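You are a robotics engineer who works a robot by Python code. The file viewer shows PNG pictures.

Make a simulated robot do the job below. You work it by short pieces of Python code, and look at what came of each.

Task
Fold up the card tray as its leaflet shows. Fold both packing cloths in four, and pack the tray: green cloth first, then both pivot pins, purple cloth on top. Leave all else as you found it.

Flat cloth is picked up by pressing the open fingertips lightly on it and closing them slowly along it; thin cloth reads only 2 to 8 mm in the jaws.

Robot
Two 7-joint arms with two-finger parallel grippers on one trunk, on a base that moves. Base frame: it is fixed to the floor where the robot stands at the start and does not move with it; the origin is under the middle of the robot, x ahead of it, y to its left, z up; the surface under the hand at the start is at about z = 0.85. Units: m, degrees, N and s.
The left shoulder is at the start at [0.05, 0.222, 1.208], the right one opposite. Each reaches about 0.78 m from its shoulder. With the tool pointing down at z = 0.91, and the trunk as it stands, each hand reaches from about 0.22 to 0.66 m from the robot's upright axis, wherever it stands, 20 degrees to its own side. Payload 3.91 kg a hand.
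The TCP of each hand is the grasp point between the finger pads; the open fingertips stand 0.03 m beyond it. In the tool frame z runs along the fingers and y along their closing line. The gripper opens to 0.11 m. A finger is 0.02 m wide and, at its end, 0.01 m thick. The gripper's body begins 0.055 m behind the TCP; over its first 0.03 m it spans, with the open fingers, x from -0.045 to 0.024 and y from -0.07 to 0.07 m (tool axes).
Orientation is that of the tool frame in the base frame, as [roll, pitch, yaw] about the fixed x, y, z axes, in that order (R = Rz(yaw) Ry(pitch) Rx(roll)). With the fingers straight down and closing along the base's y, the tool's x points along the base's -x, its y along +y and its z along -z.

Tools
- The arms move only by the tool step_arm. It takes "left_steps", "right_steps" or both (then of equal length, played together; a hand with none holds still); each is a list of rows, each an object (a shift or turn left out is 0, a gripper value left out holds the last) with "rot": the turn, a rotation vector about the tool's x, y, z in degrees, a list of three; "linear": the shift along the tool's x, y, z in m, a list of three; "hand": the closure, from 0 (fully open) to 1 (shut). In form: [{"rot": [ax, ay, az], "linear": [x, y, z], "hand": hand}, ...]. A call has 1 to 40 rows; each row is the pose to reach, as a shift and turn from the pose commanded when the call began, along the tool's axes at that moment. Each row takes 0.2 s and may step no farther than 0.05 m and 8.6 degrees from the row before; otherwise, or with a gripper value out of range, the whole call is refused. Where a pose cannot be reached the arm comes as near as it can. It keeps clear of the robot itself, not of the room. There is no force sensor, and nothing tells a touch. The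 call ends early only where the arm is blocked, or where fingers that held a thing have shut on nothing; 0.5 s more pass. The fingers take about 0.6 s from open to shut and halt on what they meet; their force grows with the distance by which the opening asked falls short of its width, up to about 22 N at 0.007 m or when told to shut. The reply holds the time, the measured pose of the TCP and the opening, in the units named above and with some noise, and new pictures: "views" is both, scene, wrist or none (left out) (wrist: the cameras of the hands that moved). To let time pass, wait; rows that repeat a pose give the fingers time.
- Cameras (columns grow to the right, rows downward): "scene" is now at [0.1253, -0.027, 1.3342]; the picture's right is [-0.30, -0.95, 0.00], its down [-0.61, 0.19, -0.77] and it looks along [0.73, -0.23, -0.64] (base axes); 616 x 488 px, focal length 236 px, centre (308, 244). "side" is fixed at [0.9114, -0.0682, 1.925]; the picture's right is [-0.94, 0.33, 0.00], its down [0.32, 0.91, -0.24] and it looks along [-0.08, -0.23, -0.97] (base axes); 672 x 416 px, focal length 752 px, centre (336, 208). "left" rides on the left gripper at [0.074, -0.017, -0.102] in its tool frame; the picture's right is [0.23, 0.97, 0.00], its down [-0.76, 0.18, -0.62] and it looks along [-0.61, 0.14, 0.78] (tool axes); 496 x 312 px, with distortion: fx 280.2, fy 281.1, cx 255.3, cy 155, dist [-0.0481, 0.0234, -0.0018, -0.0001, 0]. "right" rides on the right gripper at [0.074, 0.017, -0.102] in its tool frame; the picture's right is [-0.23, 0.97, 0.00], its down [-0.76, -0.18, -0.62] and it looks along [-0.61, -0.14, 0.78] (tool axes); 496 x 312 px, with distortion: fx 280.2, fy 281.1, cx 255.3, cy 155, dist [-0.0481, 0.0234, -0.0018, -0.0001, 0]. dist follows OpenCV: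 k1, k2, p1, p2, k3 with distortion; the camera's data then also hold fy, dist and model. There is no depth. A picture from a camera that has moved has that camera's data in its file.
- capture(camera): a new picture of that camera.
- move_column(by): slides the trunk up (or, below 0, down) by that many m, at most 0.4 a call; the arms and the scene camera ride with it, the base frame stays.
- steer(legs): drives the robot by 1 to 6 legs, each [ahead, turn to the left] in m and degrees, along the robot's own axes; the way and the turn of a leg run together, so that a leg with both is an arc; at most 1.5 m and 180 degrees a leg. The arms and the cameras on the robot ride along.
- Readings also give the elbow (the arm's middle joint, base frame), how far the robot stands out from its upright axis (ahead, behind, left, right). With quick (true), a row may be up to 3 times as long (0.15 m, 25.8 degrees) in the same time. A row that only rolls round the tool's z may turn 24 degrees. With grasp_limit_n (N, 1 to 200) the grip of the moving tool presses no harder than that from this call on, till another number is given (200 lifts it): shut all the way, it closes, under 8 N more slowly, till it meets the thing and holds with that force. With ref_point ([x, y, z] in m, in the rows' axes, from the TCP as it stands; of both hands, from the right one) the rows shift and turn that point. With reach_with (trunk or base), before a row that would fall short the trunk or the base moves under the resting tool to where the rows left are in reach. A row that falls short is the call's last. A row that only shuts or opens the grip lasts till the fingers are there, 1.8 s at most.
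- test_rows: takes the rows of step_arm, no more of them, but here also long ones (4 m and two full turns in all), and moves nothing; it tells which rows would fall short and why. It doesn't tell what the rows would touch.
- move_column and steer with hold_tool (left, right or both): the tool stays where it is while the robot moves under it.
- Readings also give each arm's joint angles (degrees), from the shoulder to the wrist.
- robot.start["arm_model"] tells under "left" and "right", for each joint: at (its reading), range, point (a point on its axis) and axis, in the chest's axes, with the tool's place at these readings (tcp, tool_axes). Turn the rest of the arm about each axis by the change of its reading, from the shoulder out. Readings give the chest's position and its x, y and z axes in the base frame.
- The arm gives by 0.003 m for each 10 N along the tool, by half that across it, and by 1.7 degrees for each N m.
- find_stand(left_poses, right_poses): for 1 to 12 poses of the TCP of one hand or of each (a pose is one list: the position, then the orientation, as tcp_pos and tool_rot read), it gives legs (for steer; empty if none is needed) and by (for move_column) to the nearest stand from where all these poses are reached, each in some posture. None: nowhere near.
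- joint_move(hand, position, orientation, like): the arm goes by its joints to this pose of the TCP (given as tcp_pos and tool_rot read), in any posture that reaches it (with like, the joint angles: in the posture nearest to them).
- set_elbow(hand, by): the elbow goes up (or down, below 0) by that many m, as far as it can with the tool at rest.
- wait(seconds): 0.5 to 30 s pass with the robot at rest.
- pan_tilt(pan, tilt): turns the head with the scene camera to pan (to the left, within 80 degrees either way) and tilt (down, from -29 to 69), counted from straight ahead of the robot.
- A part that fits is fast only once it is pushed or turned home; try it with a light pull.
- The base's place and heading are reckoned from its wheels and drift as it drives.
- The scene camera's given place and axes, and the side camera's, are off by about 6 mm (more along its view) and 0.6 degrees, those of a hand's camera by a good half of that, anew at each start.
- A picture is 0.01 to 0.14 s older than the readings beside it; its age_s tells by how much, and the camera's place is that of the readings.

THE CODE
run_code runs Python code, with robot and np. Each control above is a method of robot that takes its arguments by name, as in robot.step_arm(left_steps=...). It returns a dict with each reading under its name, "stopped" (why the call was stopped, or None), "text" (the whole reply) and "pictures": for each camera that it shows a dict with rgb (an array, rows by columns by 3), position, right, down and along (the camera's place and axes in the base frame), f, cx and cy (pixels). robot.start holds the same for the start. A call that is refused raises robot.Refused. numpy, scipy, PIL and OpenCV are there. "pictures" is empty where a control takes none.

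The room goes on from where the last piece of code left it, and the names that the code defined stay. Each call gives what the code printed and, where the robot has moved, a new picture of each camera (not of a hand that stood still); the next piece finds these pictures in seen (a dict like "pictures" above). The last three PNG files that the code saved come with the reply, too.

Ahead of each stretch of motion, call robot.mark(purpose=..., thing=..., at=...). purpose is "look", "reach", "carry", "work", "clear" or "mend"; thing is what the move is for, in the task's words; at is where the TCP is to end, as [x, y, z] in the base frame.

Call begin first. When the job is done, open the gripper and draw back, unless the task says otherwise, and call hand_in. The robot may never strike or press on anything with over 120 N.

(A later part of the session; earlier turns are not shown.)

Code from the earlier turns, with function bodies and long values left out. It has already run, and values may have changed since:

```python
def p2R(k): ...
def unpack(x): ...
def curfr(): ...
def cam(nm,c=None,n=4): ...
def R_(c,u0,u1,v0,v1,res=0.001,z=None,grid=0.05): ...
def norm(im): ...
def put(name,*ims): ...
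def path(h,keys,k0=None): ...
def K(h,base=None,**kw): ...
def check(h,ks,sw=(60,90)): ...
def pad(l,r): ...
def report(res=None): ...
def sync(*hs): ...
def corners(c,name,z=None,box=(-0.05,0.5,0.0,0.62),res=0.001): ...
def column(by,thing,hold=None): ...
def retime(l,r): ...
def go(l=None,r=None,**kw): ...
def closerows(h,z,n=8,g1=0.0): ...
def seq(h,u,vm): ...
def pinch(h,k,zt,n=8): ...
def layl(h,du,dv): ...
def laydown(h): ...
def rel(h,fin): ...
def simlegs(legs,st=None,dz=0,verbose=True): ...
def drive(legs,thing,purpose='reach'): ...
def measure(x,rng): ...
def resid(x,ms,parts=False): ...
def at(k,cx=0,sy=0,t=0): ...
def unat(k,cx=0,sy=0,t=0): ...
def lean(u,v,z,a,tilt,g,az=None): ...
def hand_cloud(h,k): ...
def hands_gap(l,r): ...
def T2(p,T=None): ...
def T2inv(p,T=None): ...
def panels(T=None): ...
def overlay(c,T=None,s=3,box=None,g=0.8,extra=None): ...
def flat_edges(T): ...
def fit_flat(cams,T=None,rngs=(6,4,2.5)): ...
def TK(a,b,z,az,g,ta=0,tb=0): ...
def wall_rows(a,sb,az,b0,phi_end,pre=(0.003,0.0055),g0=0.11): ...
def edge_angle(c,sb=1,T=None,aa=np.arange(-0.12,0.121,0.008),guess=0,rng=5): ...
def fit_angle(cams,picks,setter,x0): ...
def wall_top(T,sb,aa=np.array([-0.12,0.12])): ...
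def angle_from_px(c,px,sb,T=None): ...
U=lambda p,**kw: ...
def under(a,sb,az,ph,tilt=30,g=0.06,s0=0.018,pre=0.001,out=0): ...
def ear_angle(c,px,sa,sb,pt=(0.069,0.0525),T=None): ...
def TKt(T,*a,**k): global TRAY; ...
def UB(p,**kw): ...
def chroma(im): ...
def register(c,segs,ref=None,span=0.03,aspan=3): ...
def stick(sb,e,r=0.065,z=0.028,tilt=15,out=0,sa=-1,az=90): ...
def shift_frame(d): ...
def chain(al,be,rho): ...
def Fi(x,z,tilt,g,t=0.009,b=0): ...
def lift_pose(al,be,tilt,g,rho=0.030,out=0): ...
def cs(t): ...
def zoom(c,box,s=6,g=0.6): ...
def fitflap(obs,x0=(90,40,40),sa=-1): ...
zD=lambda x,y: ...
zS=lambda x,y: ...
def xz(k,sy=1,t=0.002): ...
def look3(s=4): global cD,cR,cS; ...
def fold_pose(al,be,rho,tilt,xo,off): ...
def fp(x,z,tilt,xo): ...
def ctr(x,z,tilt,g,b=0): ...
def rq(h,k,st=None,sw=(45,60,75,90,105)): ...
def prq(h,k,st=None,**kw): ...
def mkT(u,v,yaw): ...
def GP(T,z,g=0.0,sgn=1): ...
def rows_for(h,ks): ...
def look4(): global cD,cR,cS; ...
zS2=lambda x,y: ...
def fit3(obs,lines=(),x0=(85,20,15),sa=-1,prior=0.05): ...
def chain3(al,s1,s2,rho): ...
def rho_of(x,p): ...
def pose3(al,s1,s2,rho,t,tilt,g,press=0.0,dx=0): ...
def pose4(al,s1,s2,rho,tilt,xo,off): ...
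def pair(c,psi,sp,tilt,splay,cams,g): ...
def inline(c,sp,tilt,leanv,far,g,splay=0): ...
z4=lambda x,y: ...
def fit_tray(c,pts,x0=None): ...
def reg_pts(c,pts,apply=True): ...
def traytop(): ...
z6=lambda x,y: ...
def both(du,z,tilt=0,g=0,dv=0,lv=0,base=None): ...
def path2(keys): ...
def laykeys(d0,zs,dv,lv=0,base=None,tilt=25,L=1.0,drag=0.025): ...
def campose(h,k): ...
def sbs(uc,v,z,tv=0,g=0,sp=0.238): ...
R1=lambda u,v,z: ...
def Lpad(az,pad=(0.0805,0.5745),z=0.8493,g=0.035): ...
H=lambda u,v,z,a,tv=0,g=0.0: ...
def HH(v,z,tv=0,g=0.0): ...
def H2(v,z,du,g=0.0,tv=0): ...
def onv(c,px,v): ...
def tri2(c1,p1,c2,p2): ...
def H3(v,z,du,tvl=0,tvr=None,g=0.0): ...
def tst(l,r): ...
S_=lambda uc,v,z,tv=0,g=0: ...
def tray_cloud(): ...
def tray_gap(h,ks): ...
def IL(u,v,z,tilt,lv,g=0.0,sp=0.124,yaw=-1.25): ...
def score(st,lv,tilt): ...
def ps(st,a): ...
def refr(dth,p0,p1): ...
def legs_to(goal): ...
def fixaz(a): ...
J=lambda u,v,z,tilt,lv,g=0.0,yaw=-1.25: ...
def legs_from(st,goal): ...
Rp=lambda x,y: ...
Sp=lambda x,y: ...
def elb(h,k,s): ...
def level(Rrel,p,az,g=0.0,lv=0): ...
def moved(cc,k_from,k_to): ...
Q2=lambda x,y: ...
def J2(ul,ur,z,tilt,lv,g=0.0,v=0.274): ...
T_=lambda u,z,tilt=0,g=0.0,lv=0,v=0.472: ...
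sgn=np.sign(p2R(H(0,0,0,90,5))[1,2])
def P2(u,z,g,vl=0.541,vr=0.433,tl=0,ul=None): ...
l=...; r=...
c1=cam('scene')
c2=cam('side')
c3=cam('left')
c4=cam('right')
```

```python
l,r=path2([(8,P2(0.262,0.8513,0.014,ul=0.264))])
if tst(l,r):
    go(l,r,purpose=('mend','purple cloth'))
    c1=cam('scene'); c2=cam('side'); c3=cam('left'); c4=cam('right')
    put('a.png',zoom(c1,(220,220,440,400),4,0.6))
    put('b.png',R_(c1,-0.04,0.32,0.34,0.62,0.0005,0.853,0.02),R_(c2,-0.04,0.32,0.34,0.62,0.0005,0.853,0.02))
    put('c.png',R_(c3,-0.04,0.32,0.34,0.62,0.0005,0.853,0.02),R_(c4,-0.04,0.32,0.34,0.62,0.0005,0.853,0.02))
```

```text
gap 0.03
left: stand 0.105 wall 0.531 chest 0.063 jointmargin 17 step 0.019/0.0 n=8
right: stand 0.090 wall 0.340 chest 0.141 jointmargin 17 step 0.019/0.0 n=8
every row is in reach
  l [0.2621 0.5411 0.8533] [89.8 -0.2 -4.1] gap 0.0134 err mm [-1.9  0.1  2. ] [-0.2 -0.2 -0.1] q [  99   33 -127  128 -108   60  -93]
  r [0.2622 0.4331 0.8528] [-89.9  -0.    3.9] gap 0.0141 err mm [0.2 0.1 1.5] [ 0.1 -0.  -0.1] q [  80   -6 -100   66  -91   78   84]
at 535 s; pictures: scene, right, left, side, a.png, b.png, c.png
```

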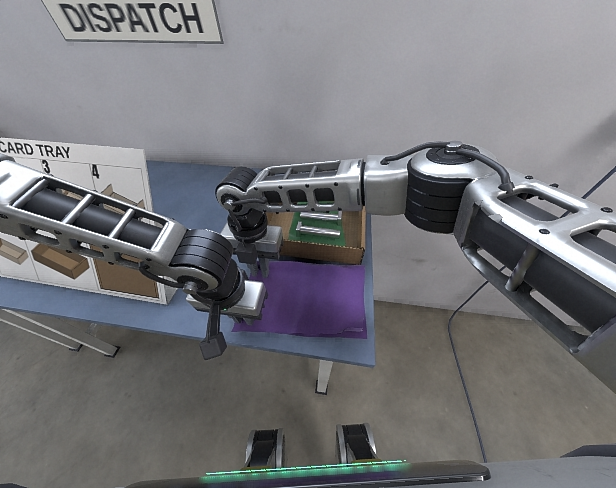

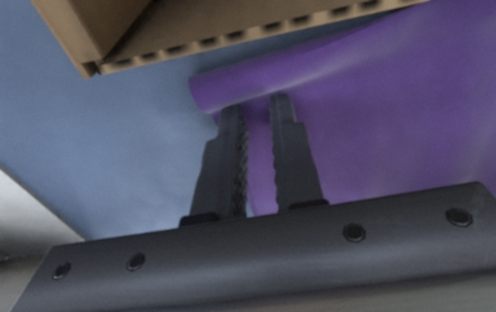

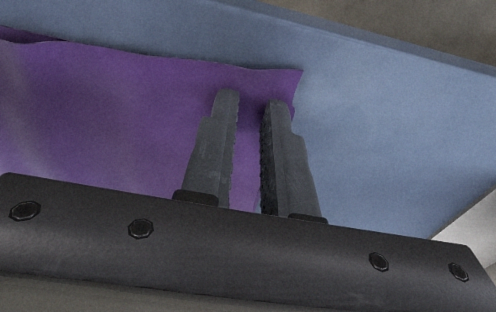

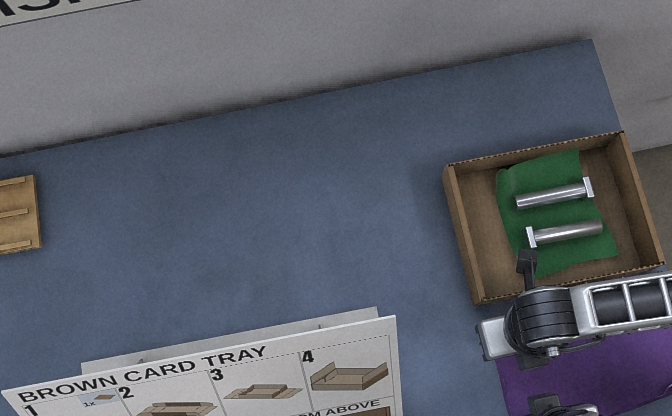

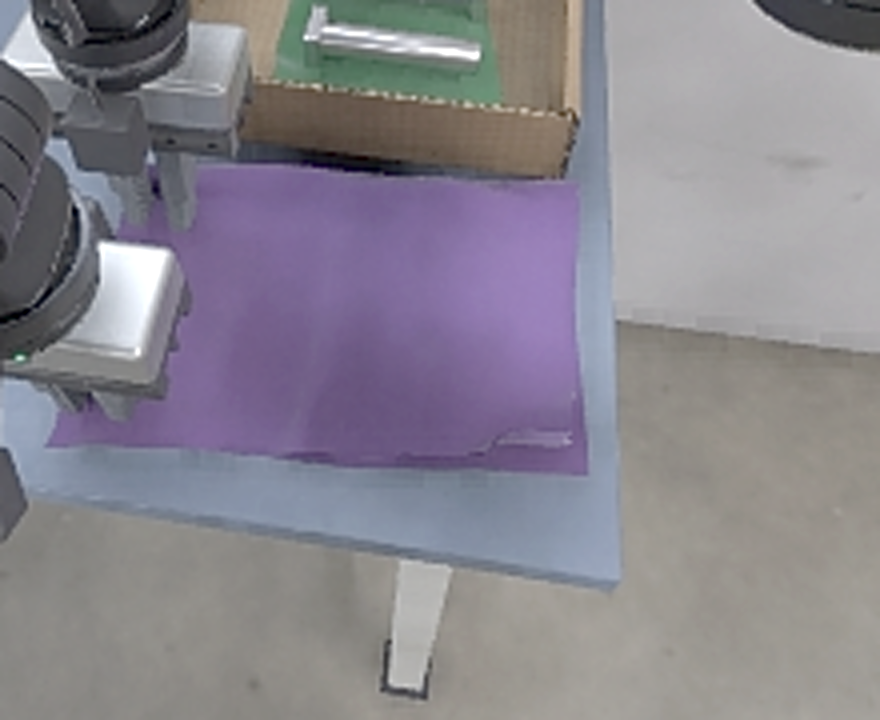

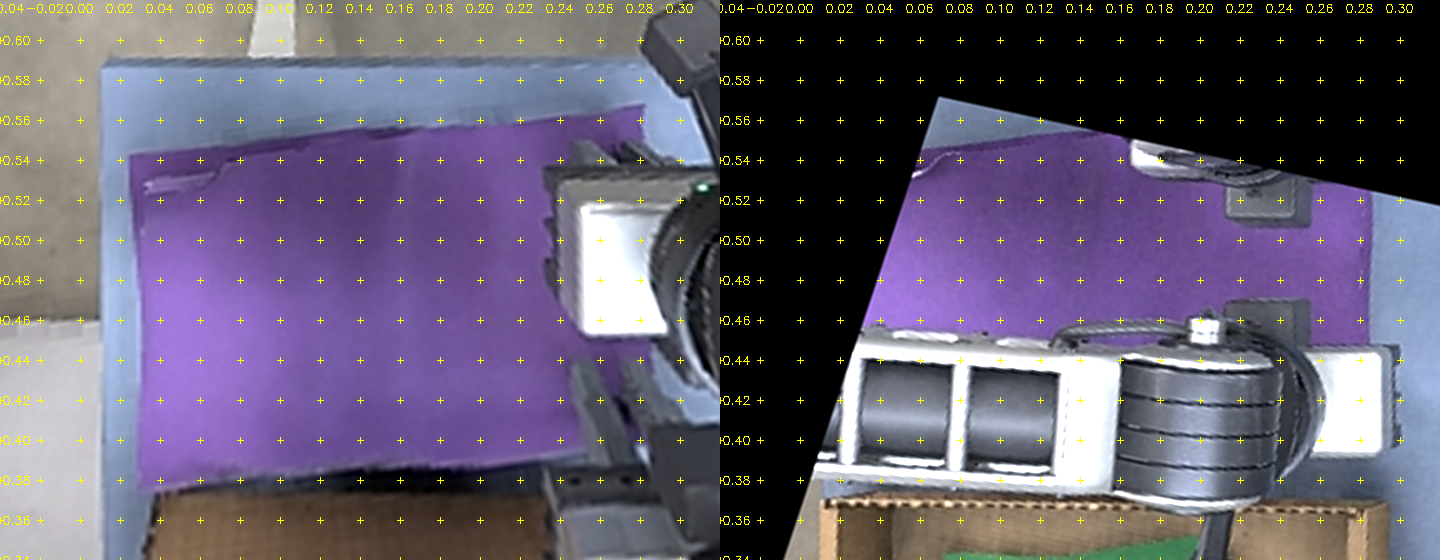

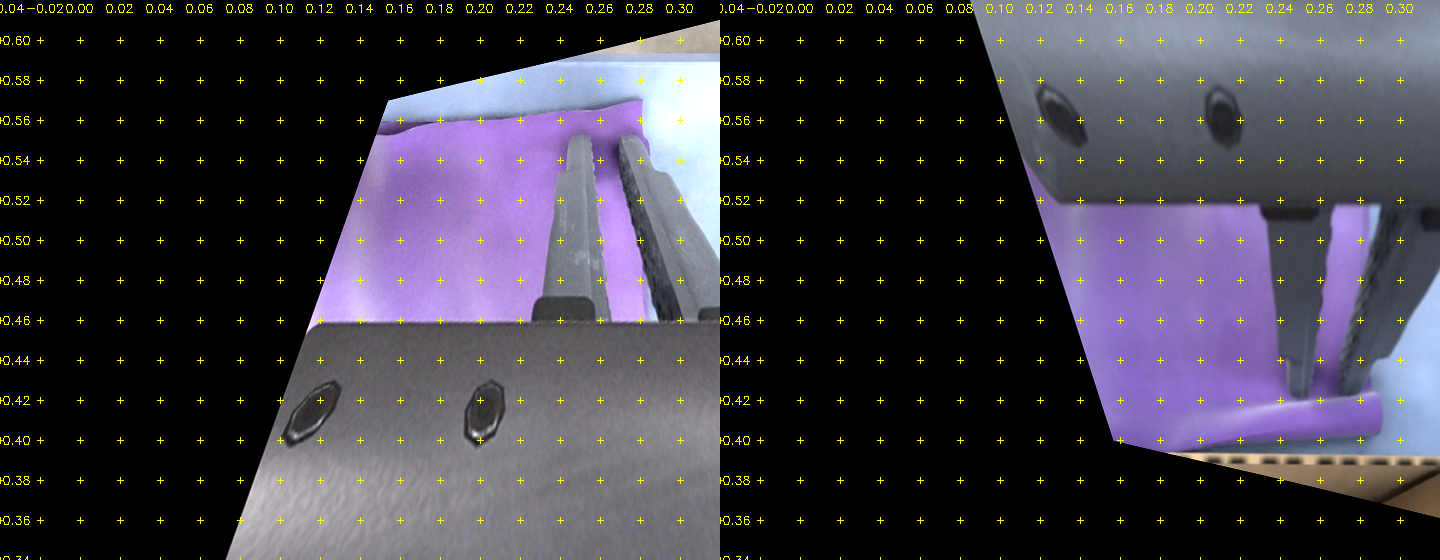

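```python
def M2(z,g,ul=0.154,ur=0.158,vl=0.535,vr=0.414,yw=3.0):
    return (np.array([ul,vl,z,90+yw,0,0,g]),np.array([ur,vr,z,-90+yw,0,0,g]))
l,r=path2([(2,P2(0.262,0.872,0.016,ul=0.264)),(3,M2(0.892,0.04,0.205,0.207,0.538,0.422,2)),(3,M2(0.885,0.056))])
if tst(l,r):
    go(l,r,purpose=('reach','purple cloth'))
    c1=cam('scene'); c2=cam('side'); c3=cam('left'); c4=cam('right')
    put('a.png',zoom(c3,(0,0,300,200),4,0.7))
    put('b.png',R_(c1,-0.04,0.32,0.34,0.62,0.0005,0.853,0.02),R_(c2,-0.04,0.32,0.34,0.62,0.0005,0.853,0.02))
    put('c.png',R_(c3,-0.04,0.32,0.34,0.62,0.0005,0.853,0.02),R_(c4,-0.04,0.32,0.34,0.62,0.0005,0.853,0.02))
```

```text
gap 0.026
left: stand 0.099 wall 0.510 chest 0.076 jointmargin 15 step 0.026/2.1 n=8
right: stand 0.088 wall 0.330 chest 0.143 jointmargin 17 step 0.024/2.1 n=8
every row is in reach
  l [0.1536 0.5353 0.8846] [92.9 -0.   0.1] gap 0.0566 err mm [-0.4  0.3 -0.4] [-0.1 -0.   0.1] q [ 100   12 -116  118  -92   65  -85]
  r [0.1585 0.4139 0.8851] [-87.4   0.1   0. ] gap 0.056 err mm [ 0.5 -0.1  0.1] [-0.4  0.1  0. ] q [  87   15 -102   93  -93   77   87]
at 537 s; pictures: scene, right, left, side, a.png, b.png, c.png
```

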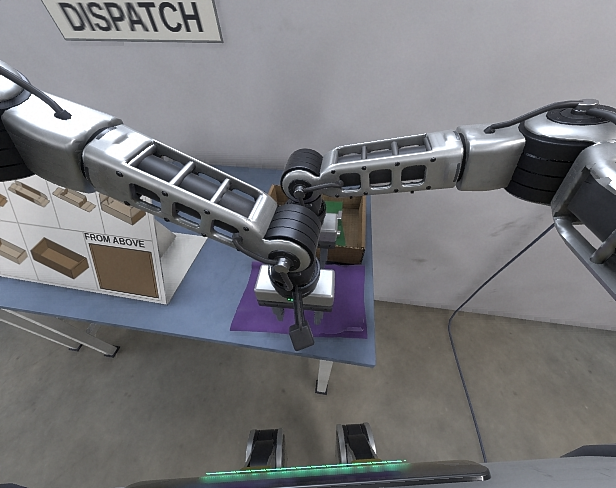

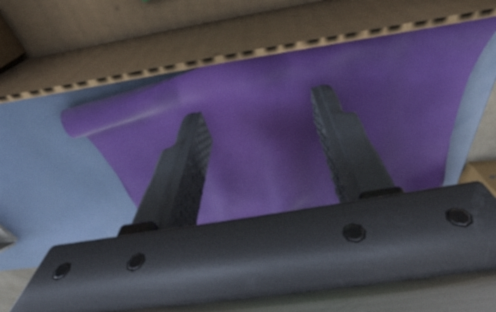

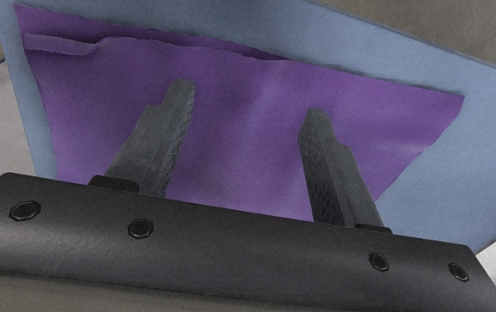

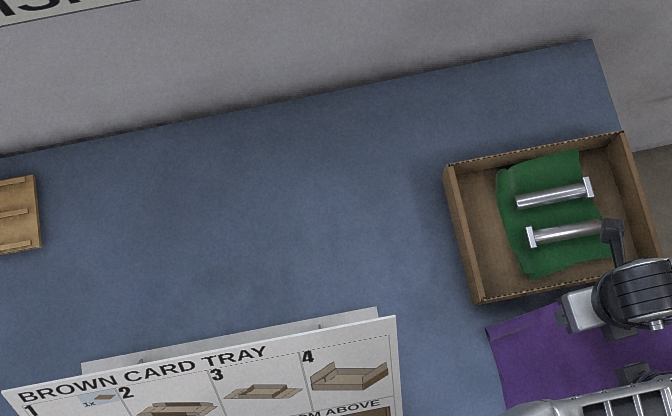

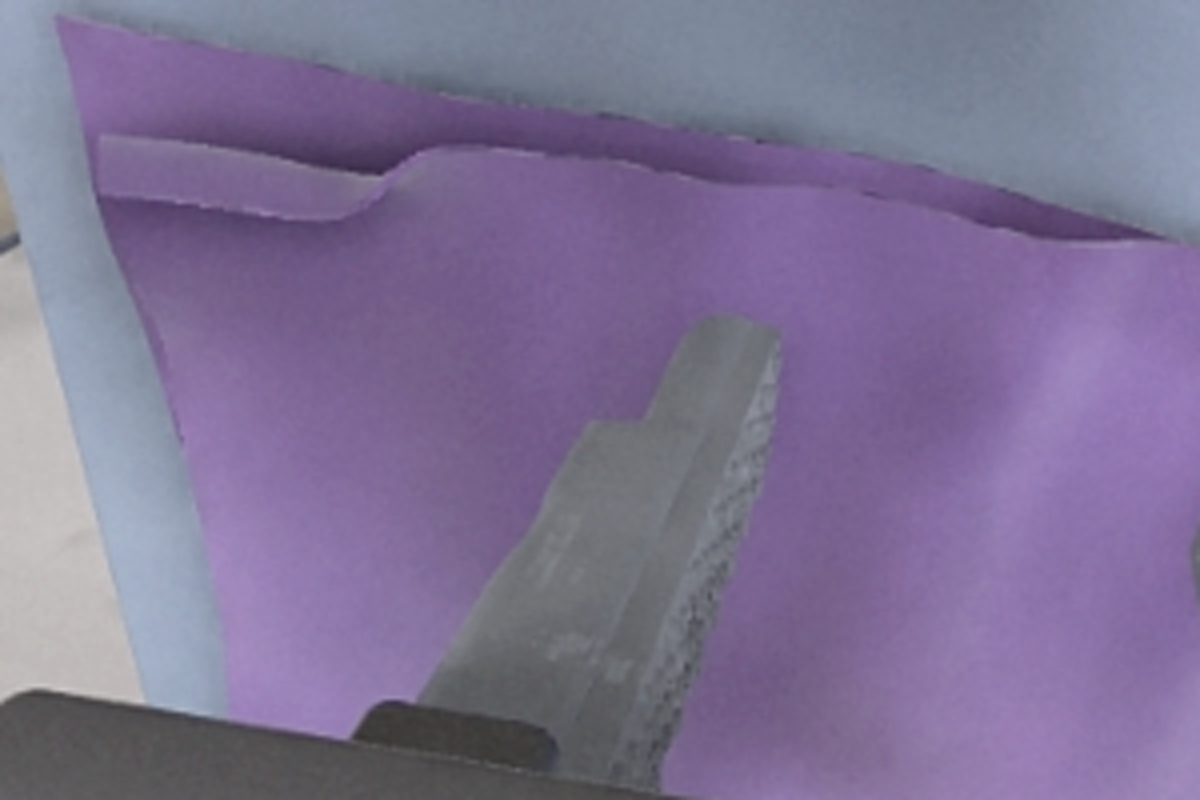

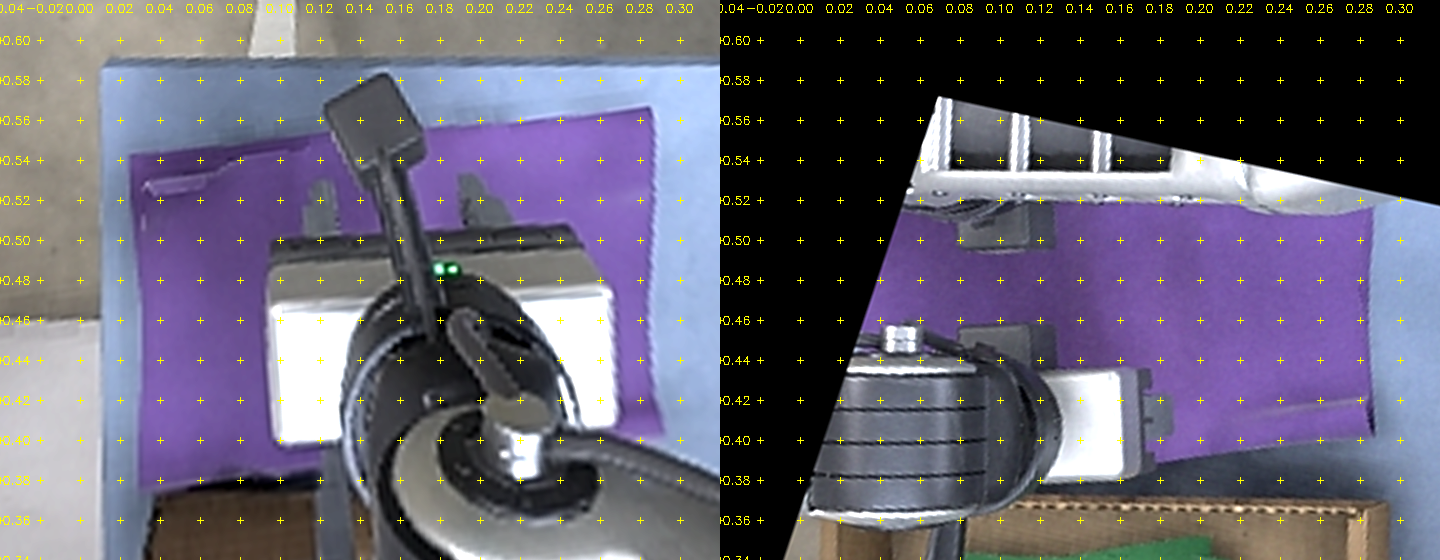

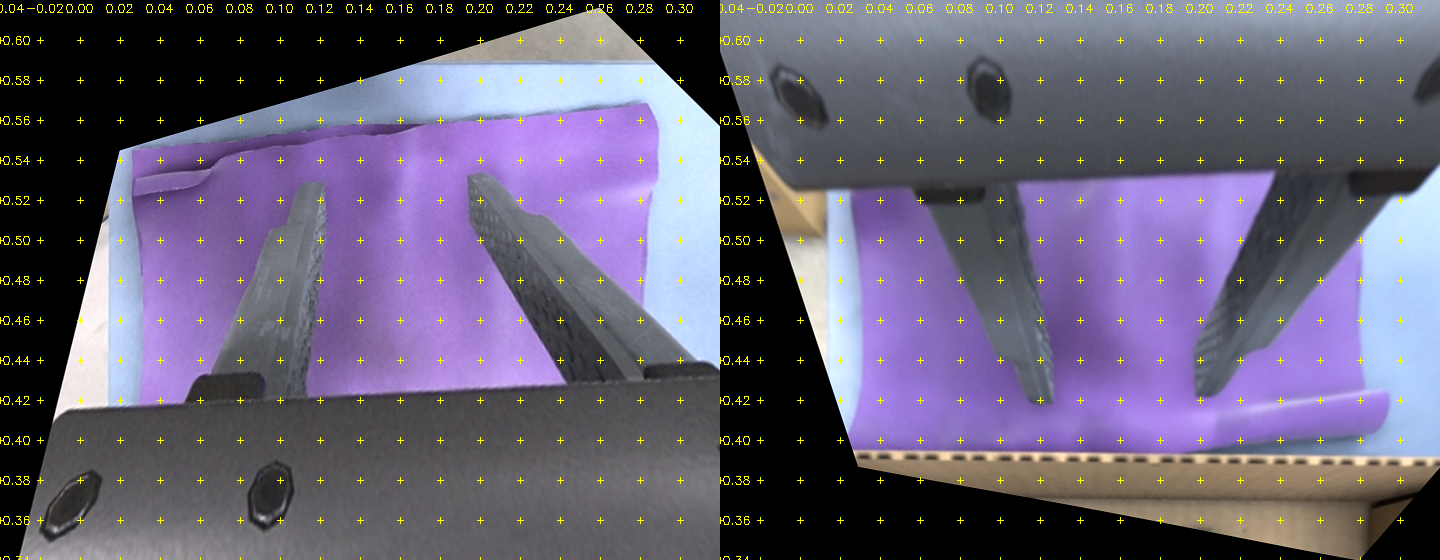

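```python
M=lambda z,g:M2(z,g,0.156,0.158,0.535,0.414,3.0)
l1,r1=path2([(2,M(0.859,0.056)),(2,M(0.8505,0.056))])
l2=np.array([M(0.8505,g)[0] for g in np.linspace(0.056,0,11)[1:]]+[M(0.8505,0)[0]]);r2=np.array([M(0.8505,g)[1] for g in np.linspace(0.056,0,11)[1:]]+[M(0.8505,0)[1]])
l=np.vstack([l1,l2]);r=np.vstack([r1,r2])
if tst(l,r):
    go(l,r,purpose=('work','purple cloth'))
    c1=cam('scene'); c2=cam('side'); c3=cam('left'); c4=cam('right')
    put('a.png',zoom(c3,(150,30,360,200),4,0.7),zoom(c4,(150,30,360,200),4,0.7))
    put('b.png',R_(c1,-0.04,0.32,0.34,0.62,0.0005,0.853,0.02),R_(c3,-0.04,0.32,0.34,0.62,0.0005,0.853,0.02))
```

```text
gap 0.031
left: stand 0.099 wall 0.510 chest 0.076 jointmargin 27 step 0.015/0.0 n=15
right: stand 0.193 wall 0.330 chest 0.166 jointmargin 33 step 0.015/0.0 n=15
every row is in reach
  l [0.1553 0.5347 0.8526] [93.   0.1 -0.2] gap 0.0038 err mm [-0.7 -0.3  2.1] [-0.   0.1 -0.2] q [  96   11 -119  116  -98   63  -84]
  r [0.1581 0.4141 0.852 ] [-87.1   0.1   0. ] gap 0.0032 err mm [0.1 0.1 1.5] [-0.1  0.1  0. ] q [  84   14 -104   90  -96   74   86]
at 542 s; pictures: scene, right, left, side, a.png, b.png
```

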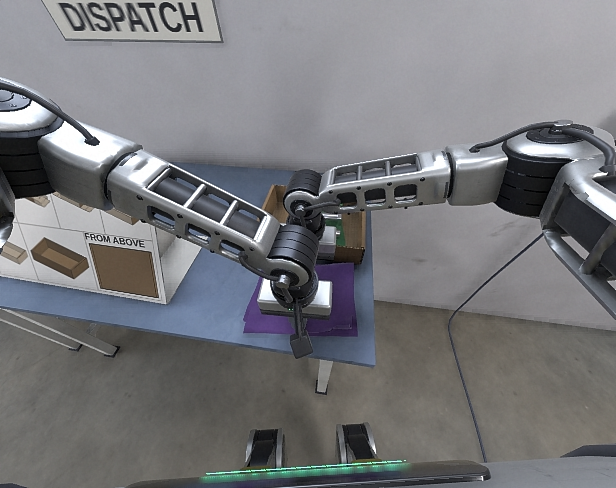

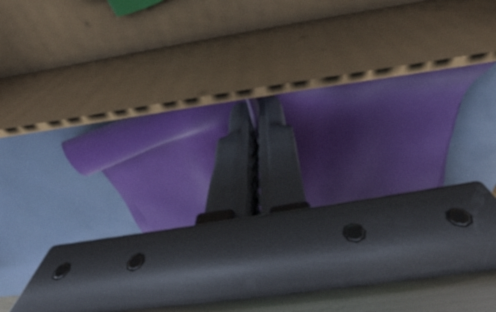

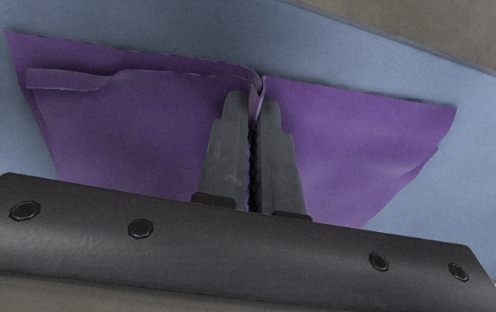

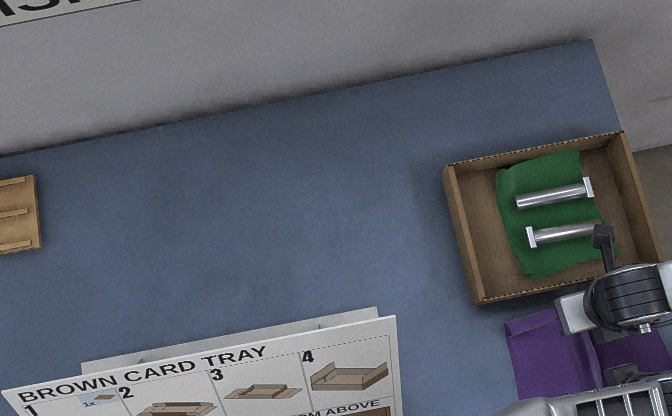

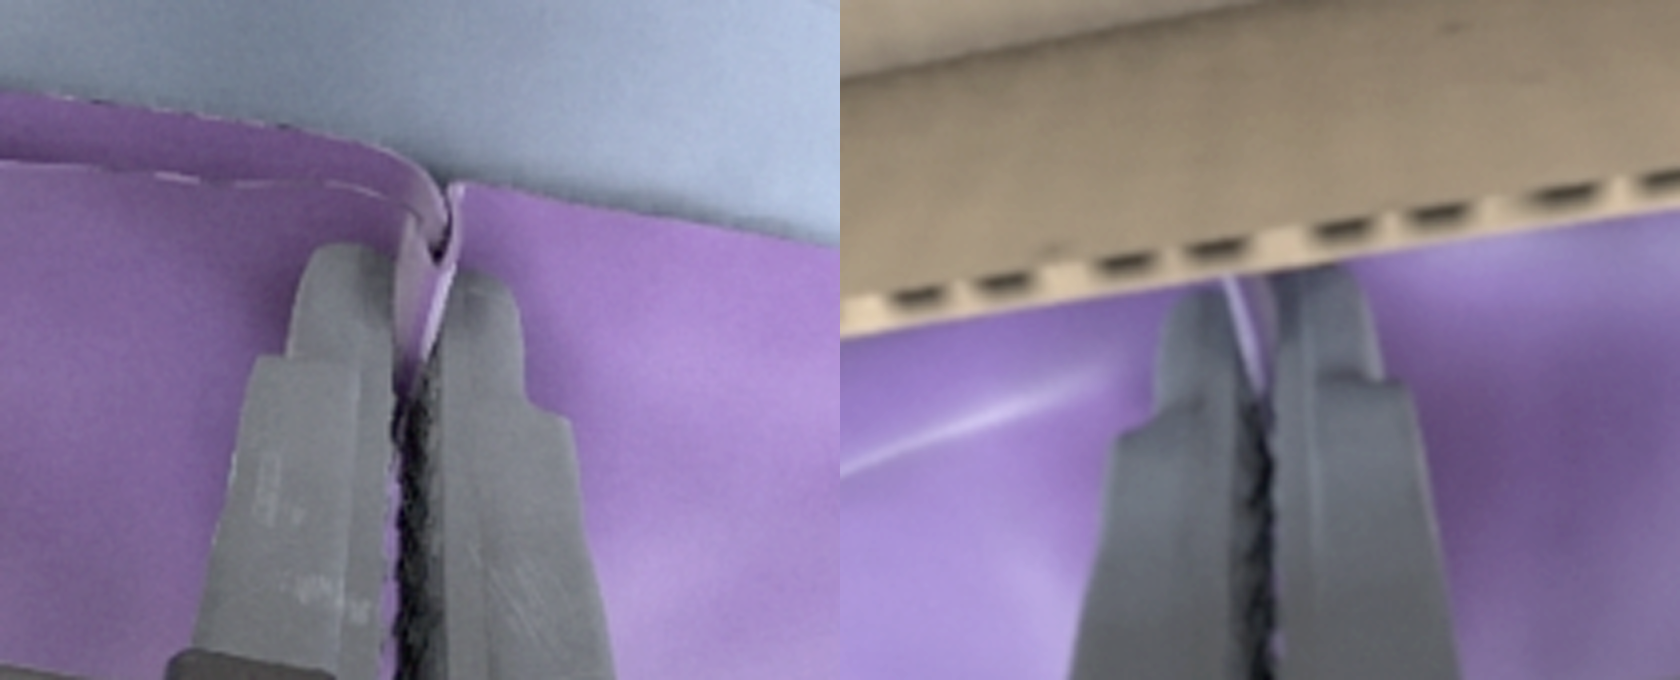

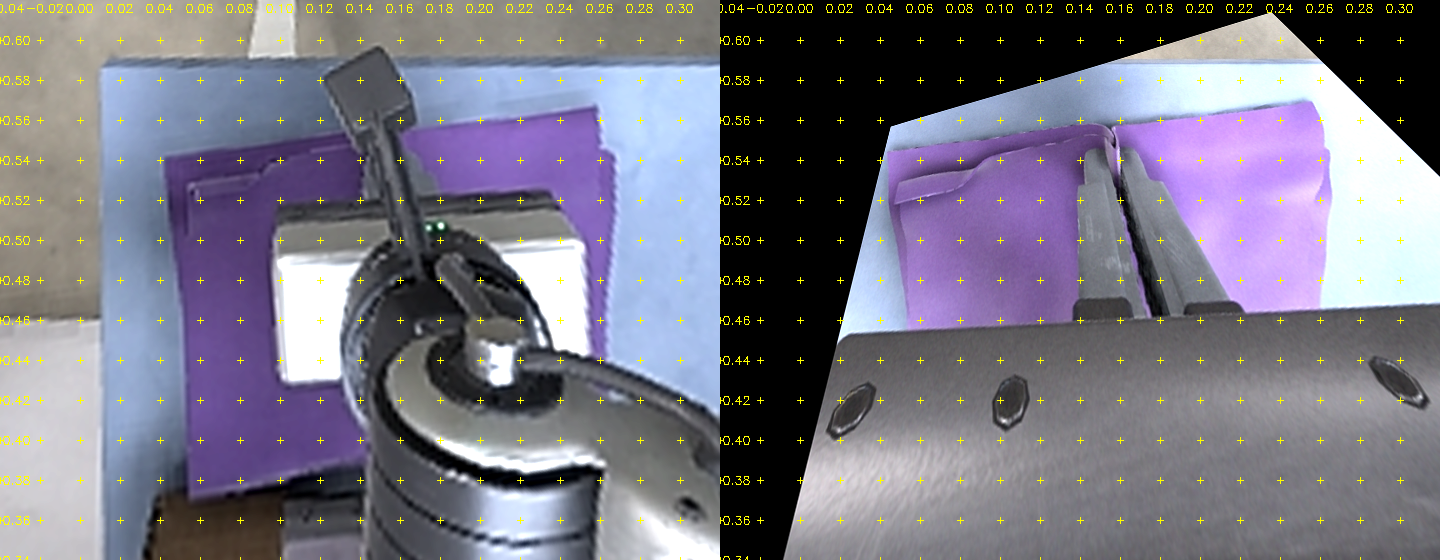

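```python
sp=float(np.hypot(0.002,0.121))
l,r=path2([(3,M(0.885,0)),(5,J(0.150,0.468,0.975,-2,0,yaw=0.5)),(3,J(0.135,0.455,1.02,-4,2,yaw=0))])
if tst(l,r):
    go(l,r,purpose=('carry','purple cloth'))
    c1=cam('scene'); c2=cam('side'); c3=cam('left'); c4=cam('right')
    put('a.png',zoom(c3,(170,0,340,130),5,0.7),zoom(c4,(170,0,340,130),5,0.7))
    put('b.png',zoom(c1,(250,230,400,380),6,0.6))
```

```text
gap 0.031
left: stand 0.095 wall 0.498 chest 0.076 jointmargin 24 step 0.020/1.3 n=11
right: stand 0.192 wall 0.316 chest 0.167 jointmargin 16 step 0.020/1.3 n=11
every row is in reach
  l [0.1346 0.5158 1.0205] [90.1 -3.9 -1.9] gap 0.0038 err mm [-0.4  0.3  0.5] [0.1 0.1 0.1] q [111  16 -99 116 -74  75 -95]
  r [0.1354 0.3942 1.0205] [-90.2  -4.1  -1.7] gap 0.0032 err mm [ 0.4 -0.3  0.5] [-0.2 -0.1  0.3] q [101  17 -94  92 -82  93  86]
at 546 s; pictures: scene, right, left, side, a.png, b.png
```

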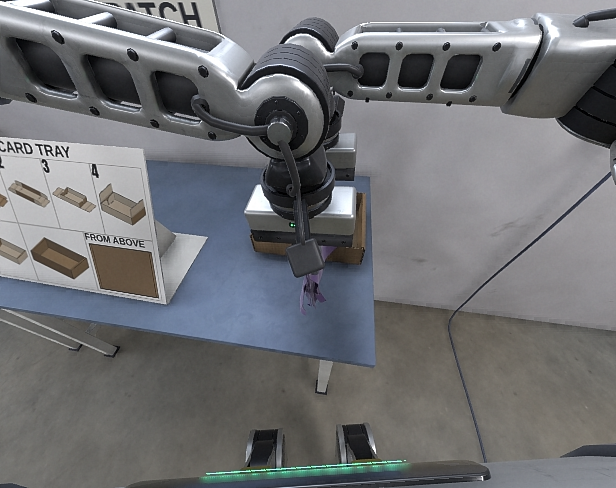

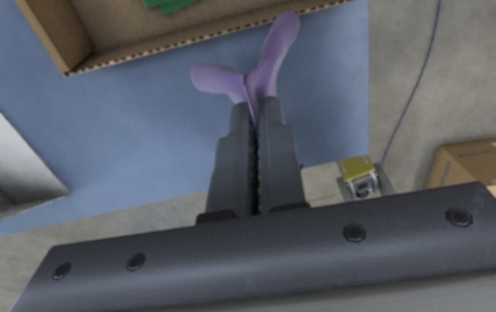

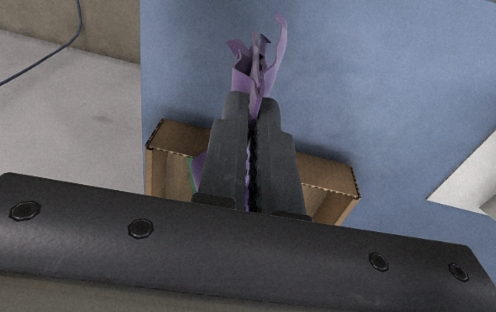

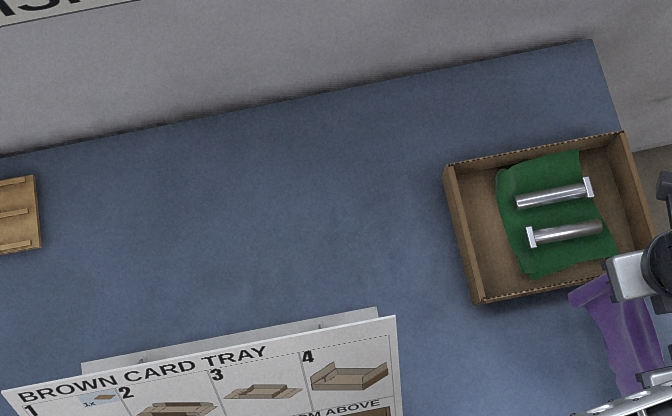

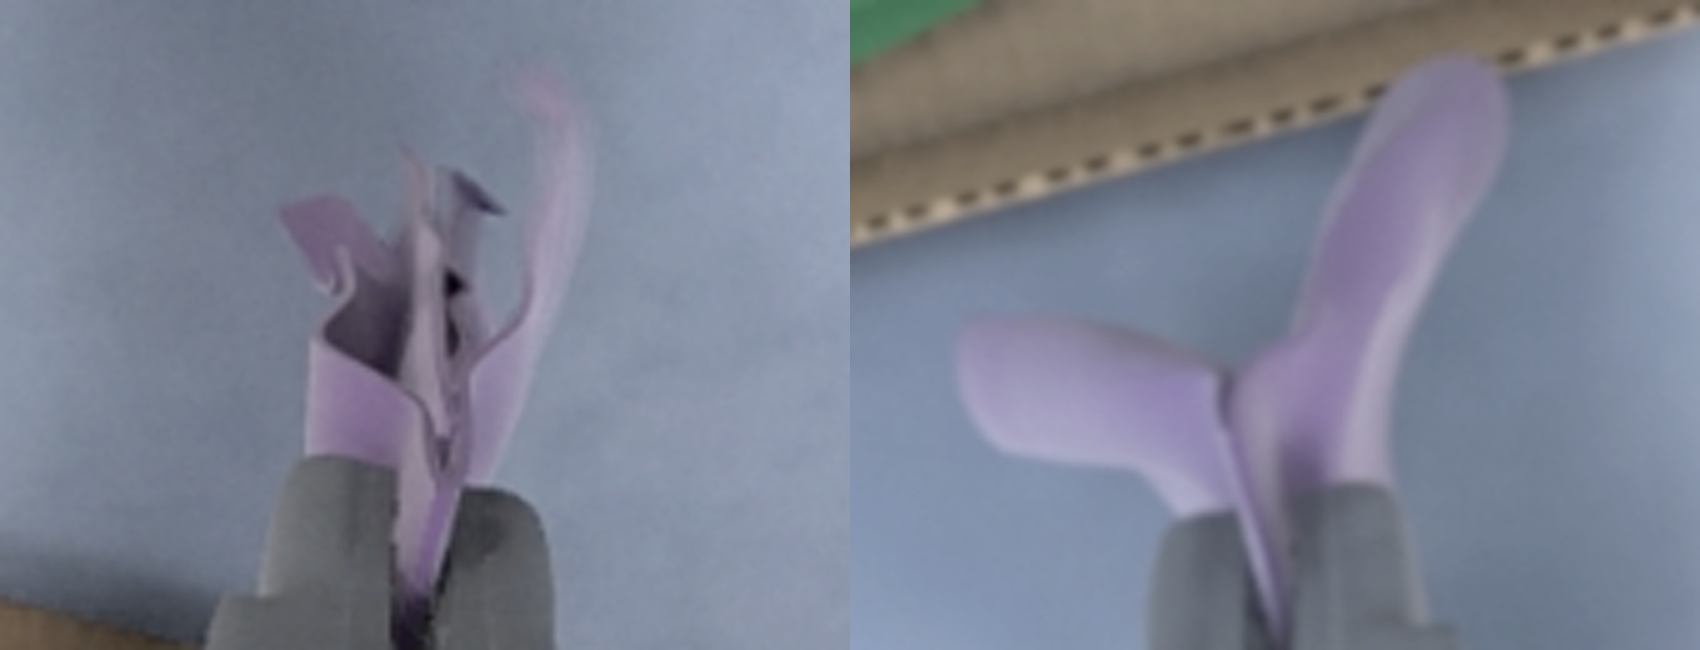

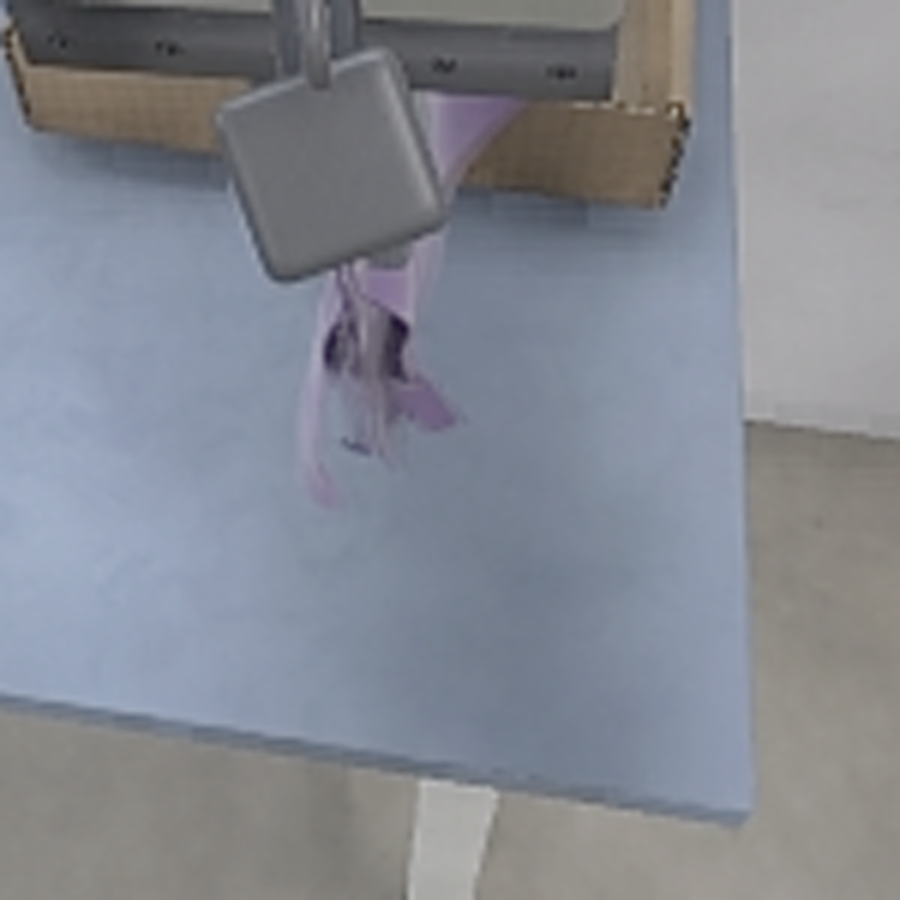

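```python
V=0.274
l,r=path2([(3,J(0.085,0.375,1.045,-9,6)),(5,J(-0.022,V+0.002,1.035,-15,11)),(3,J(-0.024,V,0.965,-18,11)),(5,J(0.06,V,0.942,-13,12))])
ok=tst(l,r)
print(tray_gap('left',l),tray_gap('right',r))
```

```text
gap 0.029
left: stand 0.097 wall 0.336 chest 0.100 jointmargin 10 step 0.039/2.7 n=16
right: stand 0.216 wall 0.158 chest 0.190 jointmargin 11 step 0.040/2.7 n=16
every row is in reach
0.030710185725704296 0.030688801013269536
at 546 s; pictures: scene, side
```

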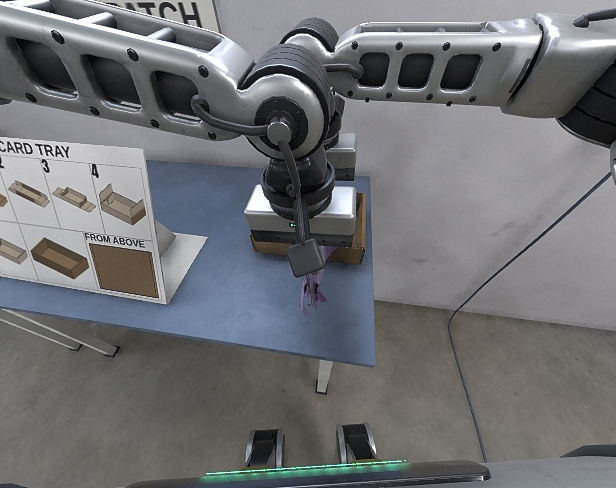

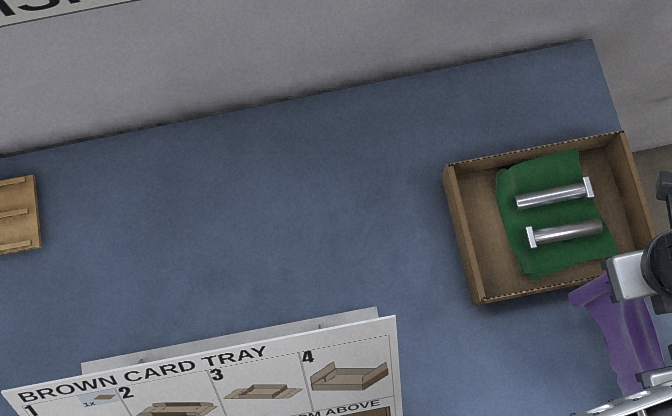

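```python
l,r=path2([(2,J(0.125,0.443,1.042,-5,3,yaw=-0.3)),(2,J(0.085,0.375,1.047,-9,6)),(5,J(-0.022,V+0.002,1.037,-15,11)),(3,J(-0.024,V,0.965,-18,11)),(5,J(0.06,V,0.940,-13,12))])
if tst(l,r):
    go(l,r,purpose=('carry','purple cloth'))
    c1=cam('scene'); c2=cam('side'); c3=cam('left'); c4=cam('right')
    put('a.png',zoom(c3,(80,0,400,220),3,0.7),zoom(c4,(110,0,430,220),3,0.7))
    put('b.png',zoom(c1,(290,170,440,300),6,0.6),zoom(c2,(482,100,672,295),4,0.6))
```

```text
gap 0.029
left: stand 0.097 wall 0.336 chest 0.090 jointmargin 10 step 0.043/2.7 n=17
right: stand 0.212 wall 0.158 chest 0.189 jointmargin 11 step 0.043/2.7 n=17
every row is in reach
  l [0.0606 0.3346 0.94  ] [ 90.3 -13.  -11.7] gap 0.0038 err mm [-0.7  0.1 -0. ] [0.2 0.  0.1] q [  96    0 -106   75  -85   60 -116]
  r [0.0591 0.2137 0.9396] [-89.8 -13.2 -11.9] gap 0.0032 err mm [ 0.4  0.2 -0.4] [ 0.1 -0.1 -0. ] q [  92   14 -104   59  -98   85   58]
at 551 s; pictures: scene, right, left, side, a.png, b.png
```

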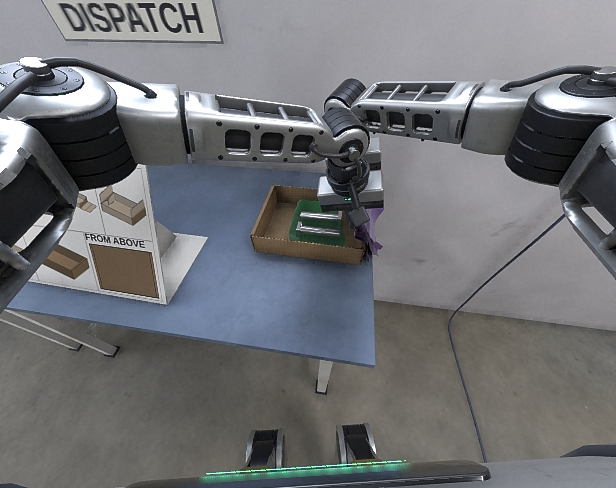

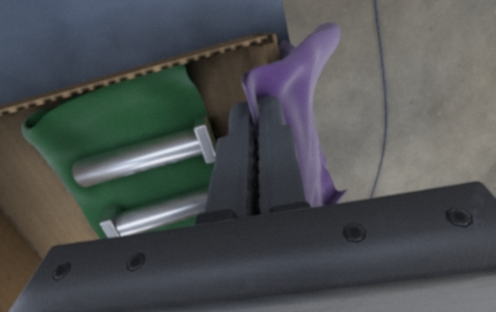

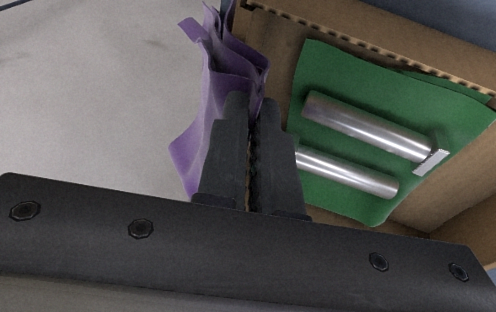

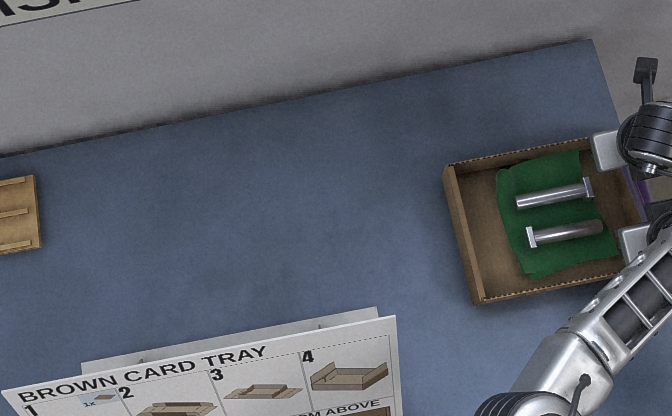

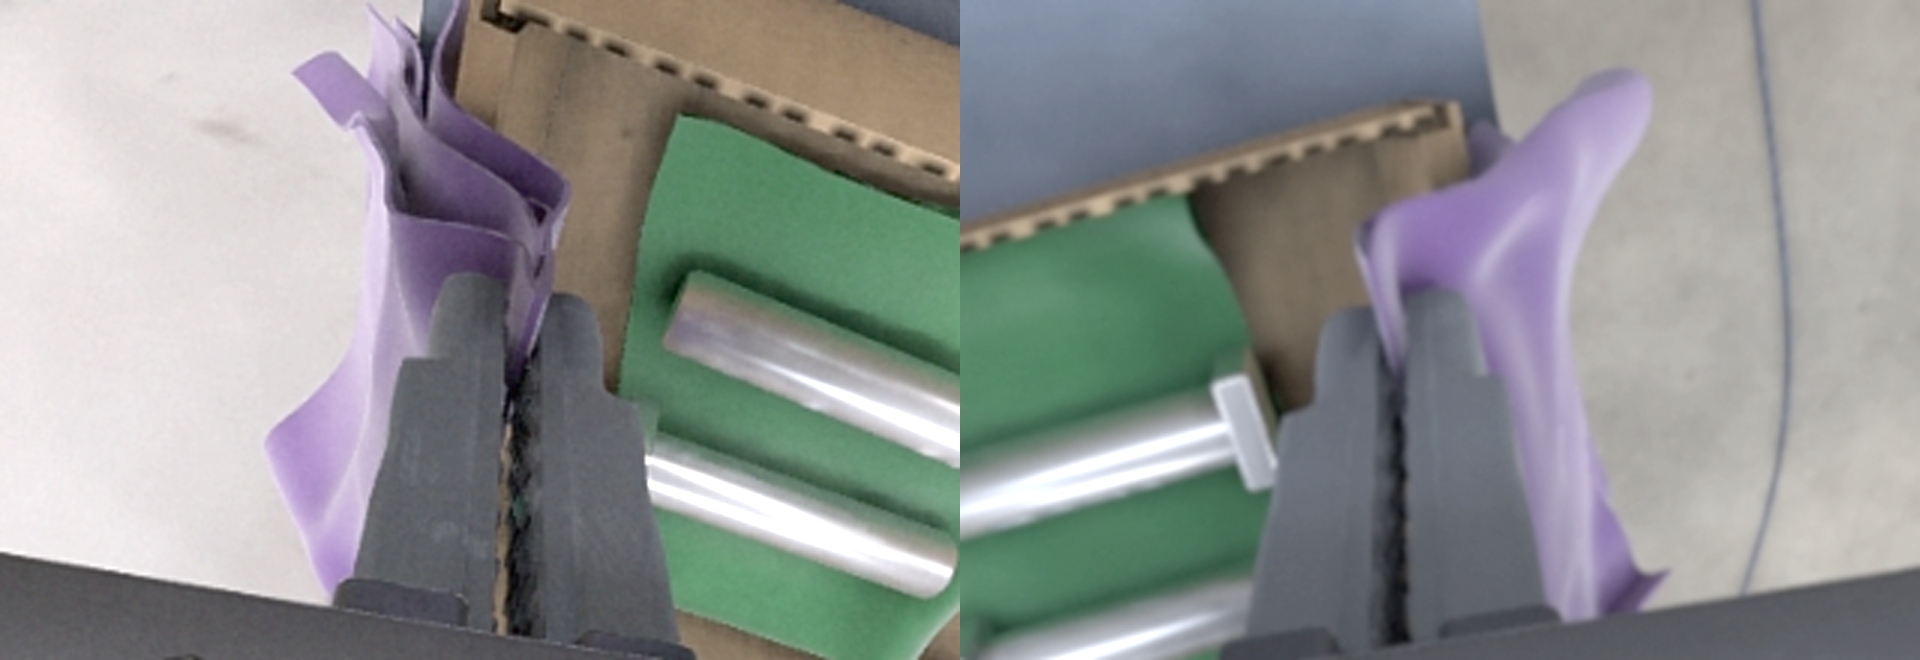

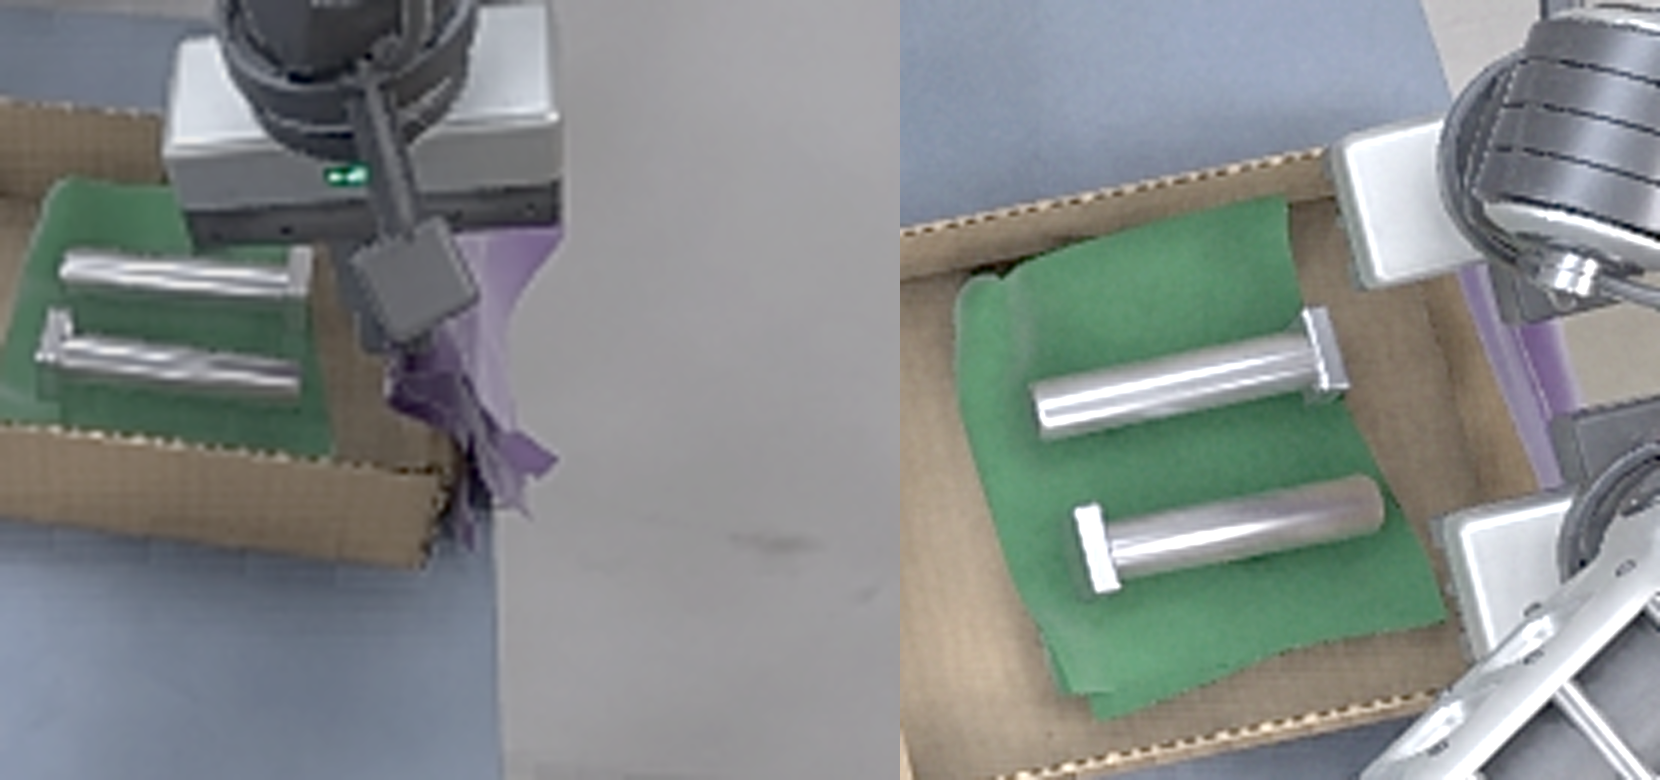

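```python
V=0.272
l,r=path2([(4,J(0.128,V,0.919,-7,13)),(3,J(0.168,V,0.903,-3,13.5))])
print(tray_gap('left',l),tray_gap('right',r))
if tst(l,r):
    go(l,r,purpose=('carry','purple cloth'))
    c1=cam('scene'); c2=cam('side'); c3=cam('left'); c4=cam('right')
    put('a.png',zoom(c3,(0,0,330,220),3,0.7),zoom(c4,(160,0,490,220),3,0.7))
    put('b.png',zoom(c1,(260,160,410,290),6,0.6),zoom(c2,(482,100,672,295),4,0.6))
```

```text
0.025112786064276763 0.022317523185004923
gap 0.028
left: stand 0.090 wall 0.338 chest 0.163 jointmargin 25 step 0.022/2.0 n=7
right: stand 0.228 wall 0.161 chest 0.167 jointmargin 21 step 0.022/2.0 n=7
every row is in reach
  l [0.1694 0.333  0.9026] [ 89.   -3.2 -13.5] gap 0.0038 err mm [ 0.1  0.5 -0.4] [-0.1  0.1 -0. ] q [  97   10 -114   84  -91   59 -117]
  r [0.1669 0.2123 0.9026] [-90.8  -3.2 -13.5] gap 0.0032 err mm [ 0.2  0.8 -0.4] [ 0.1  0.  -0. ] q [  86   -2 -100   40  -98   75   57]
at 553 s; pictures: scene, right, left, side, a.png, b.png
```

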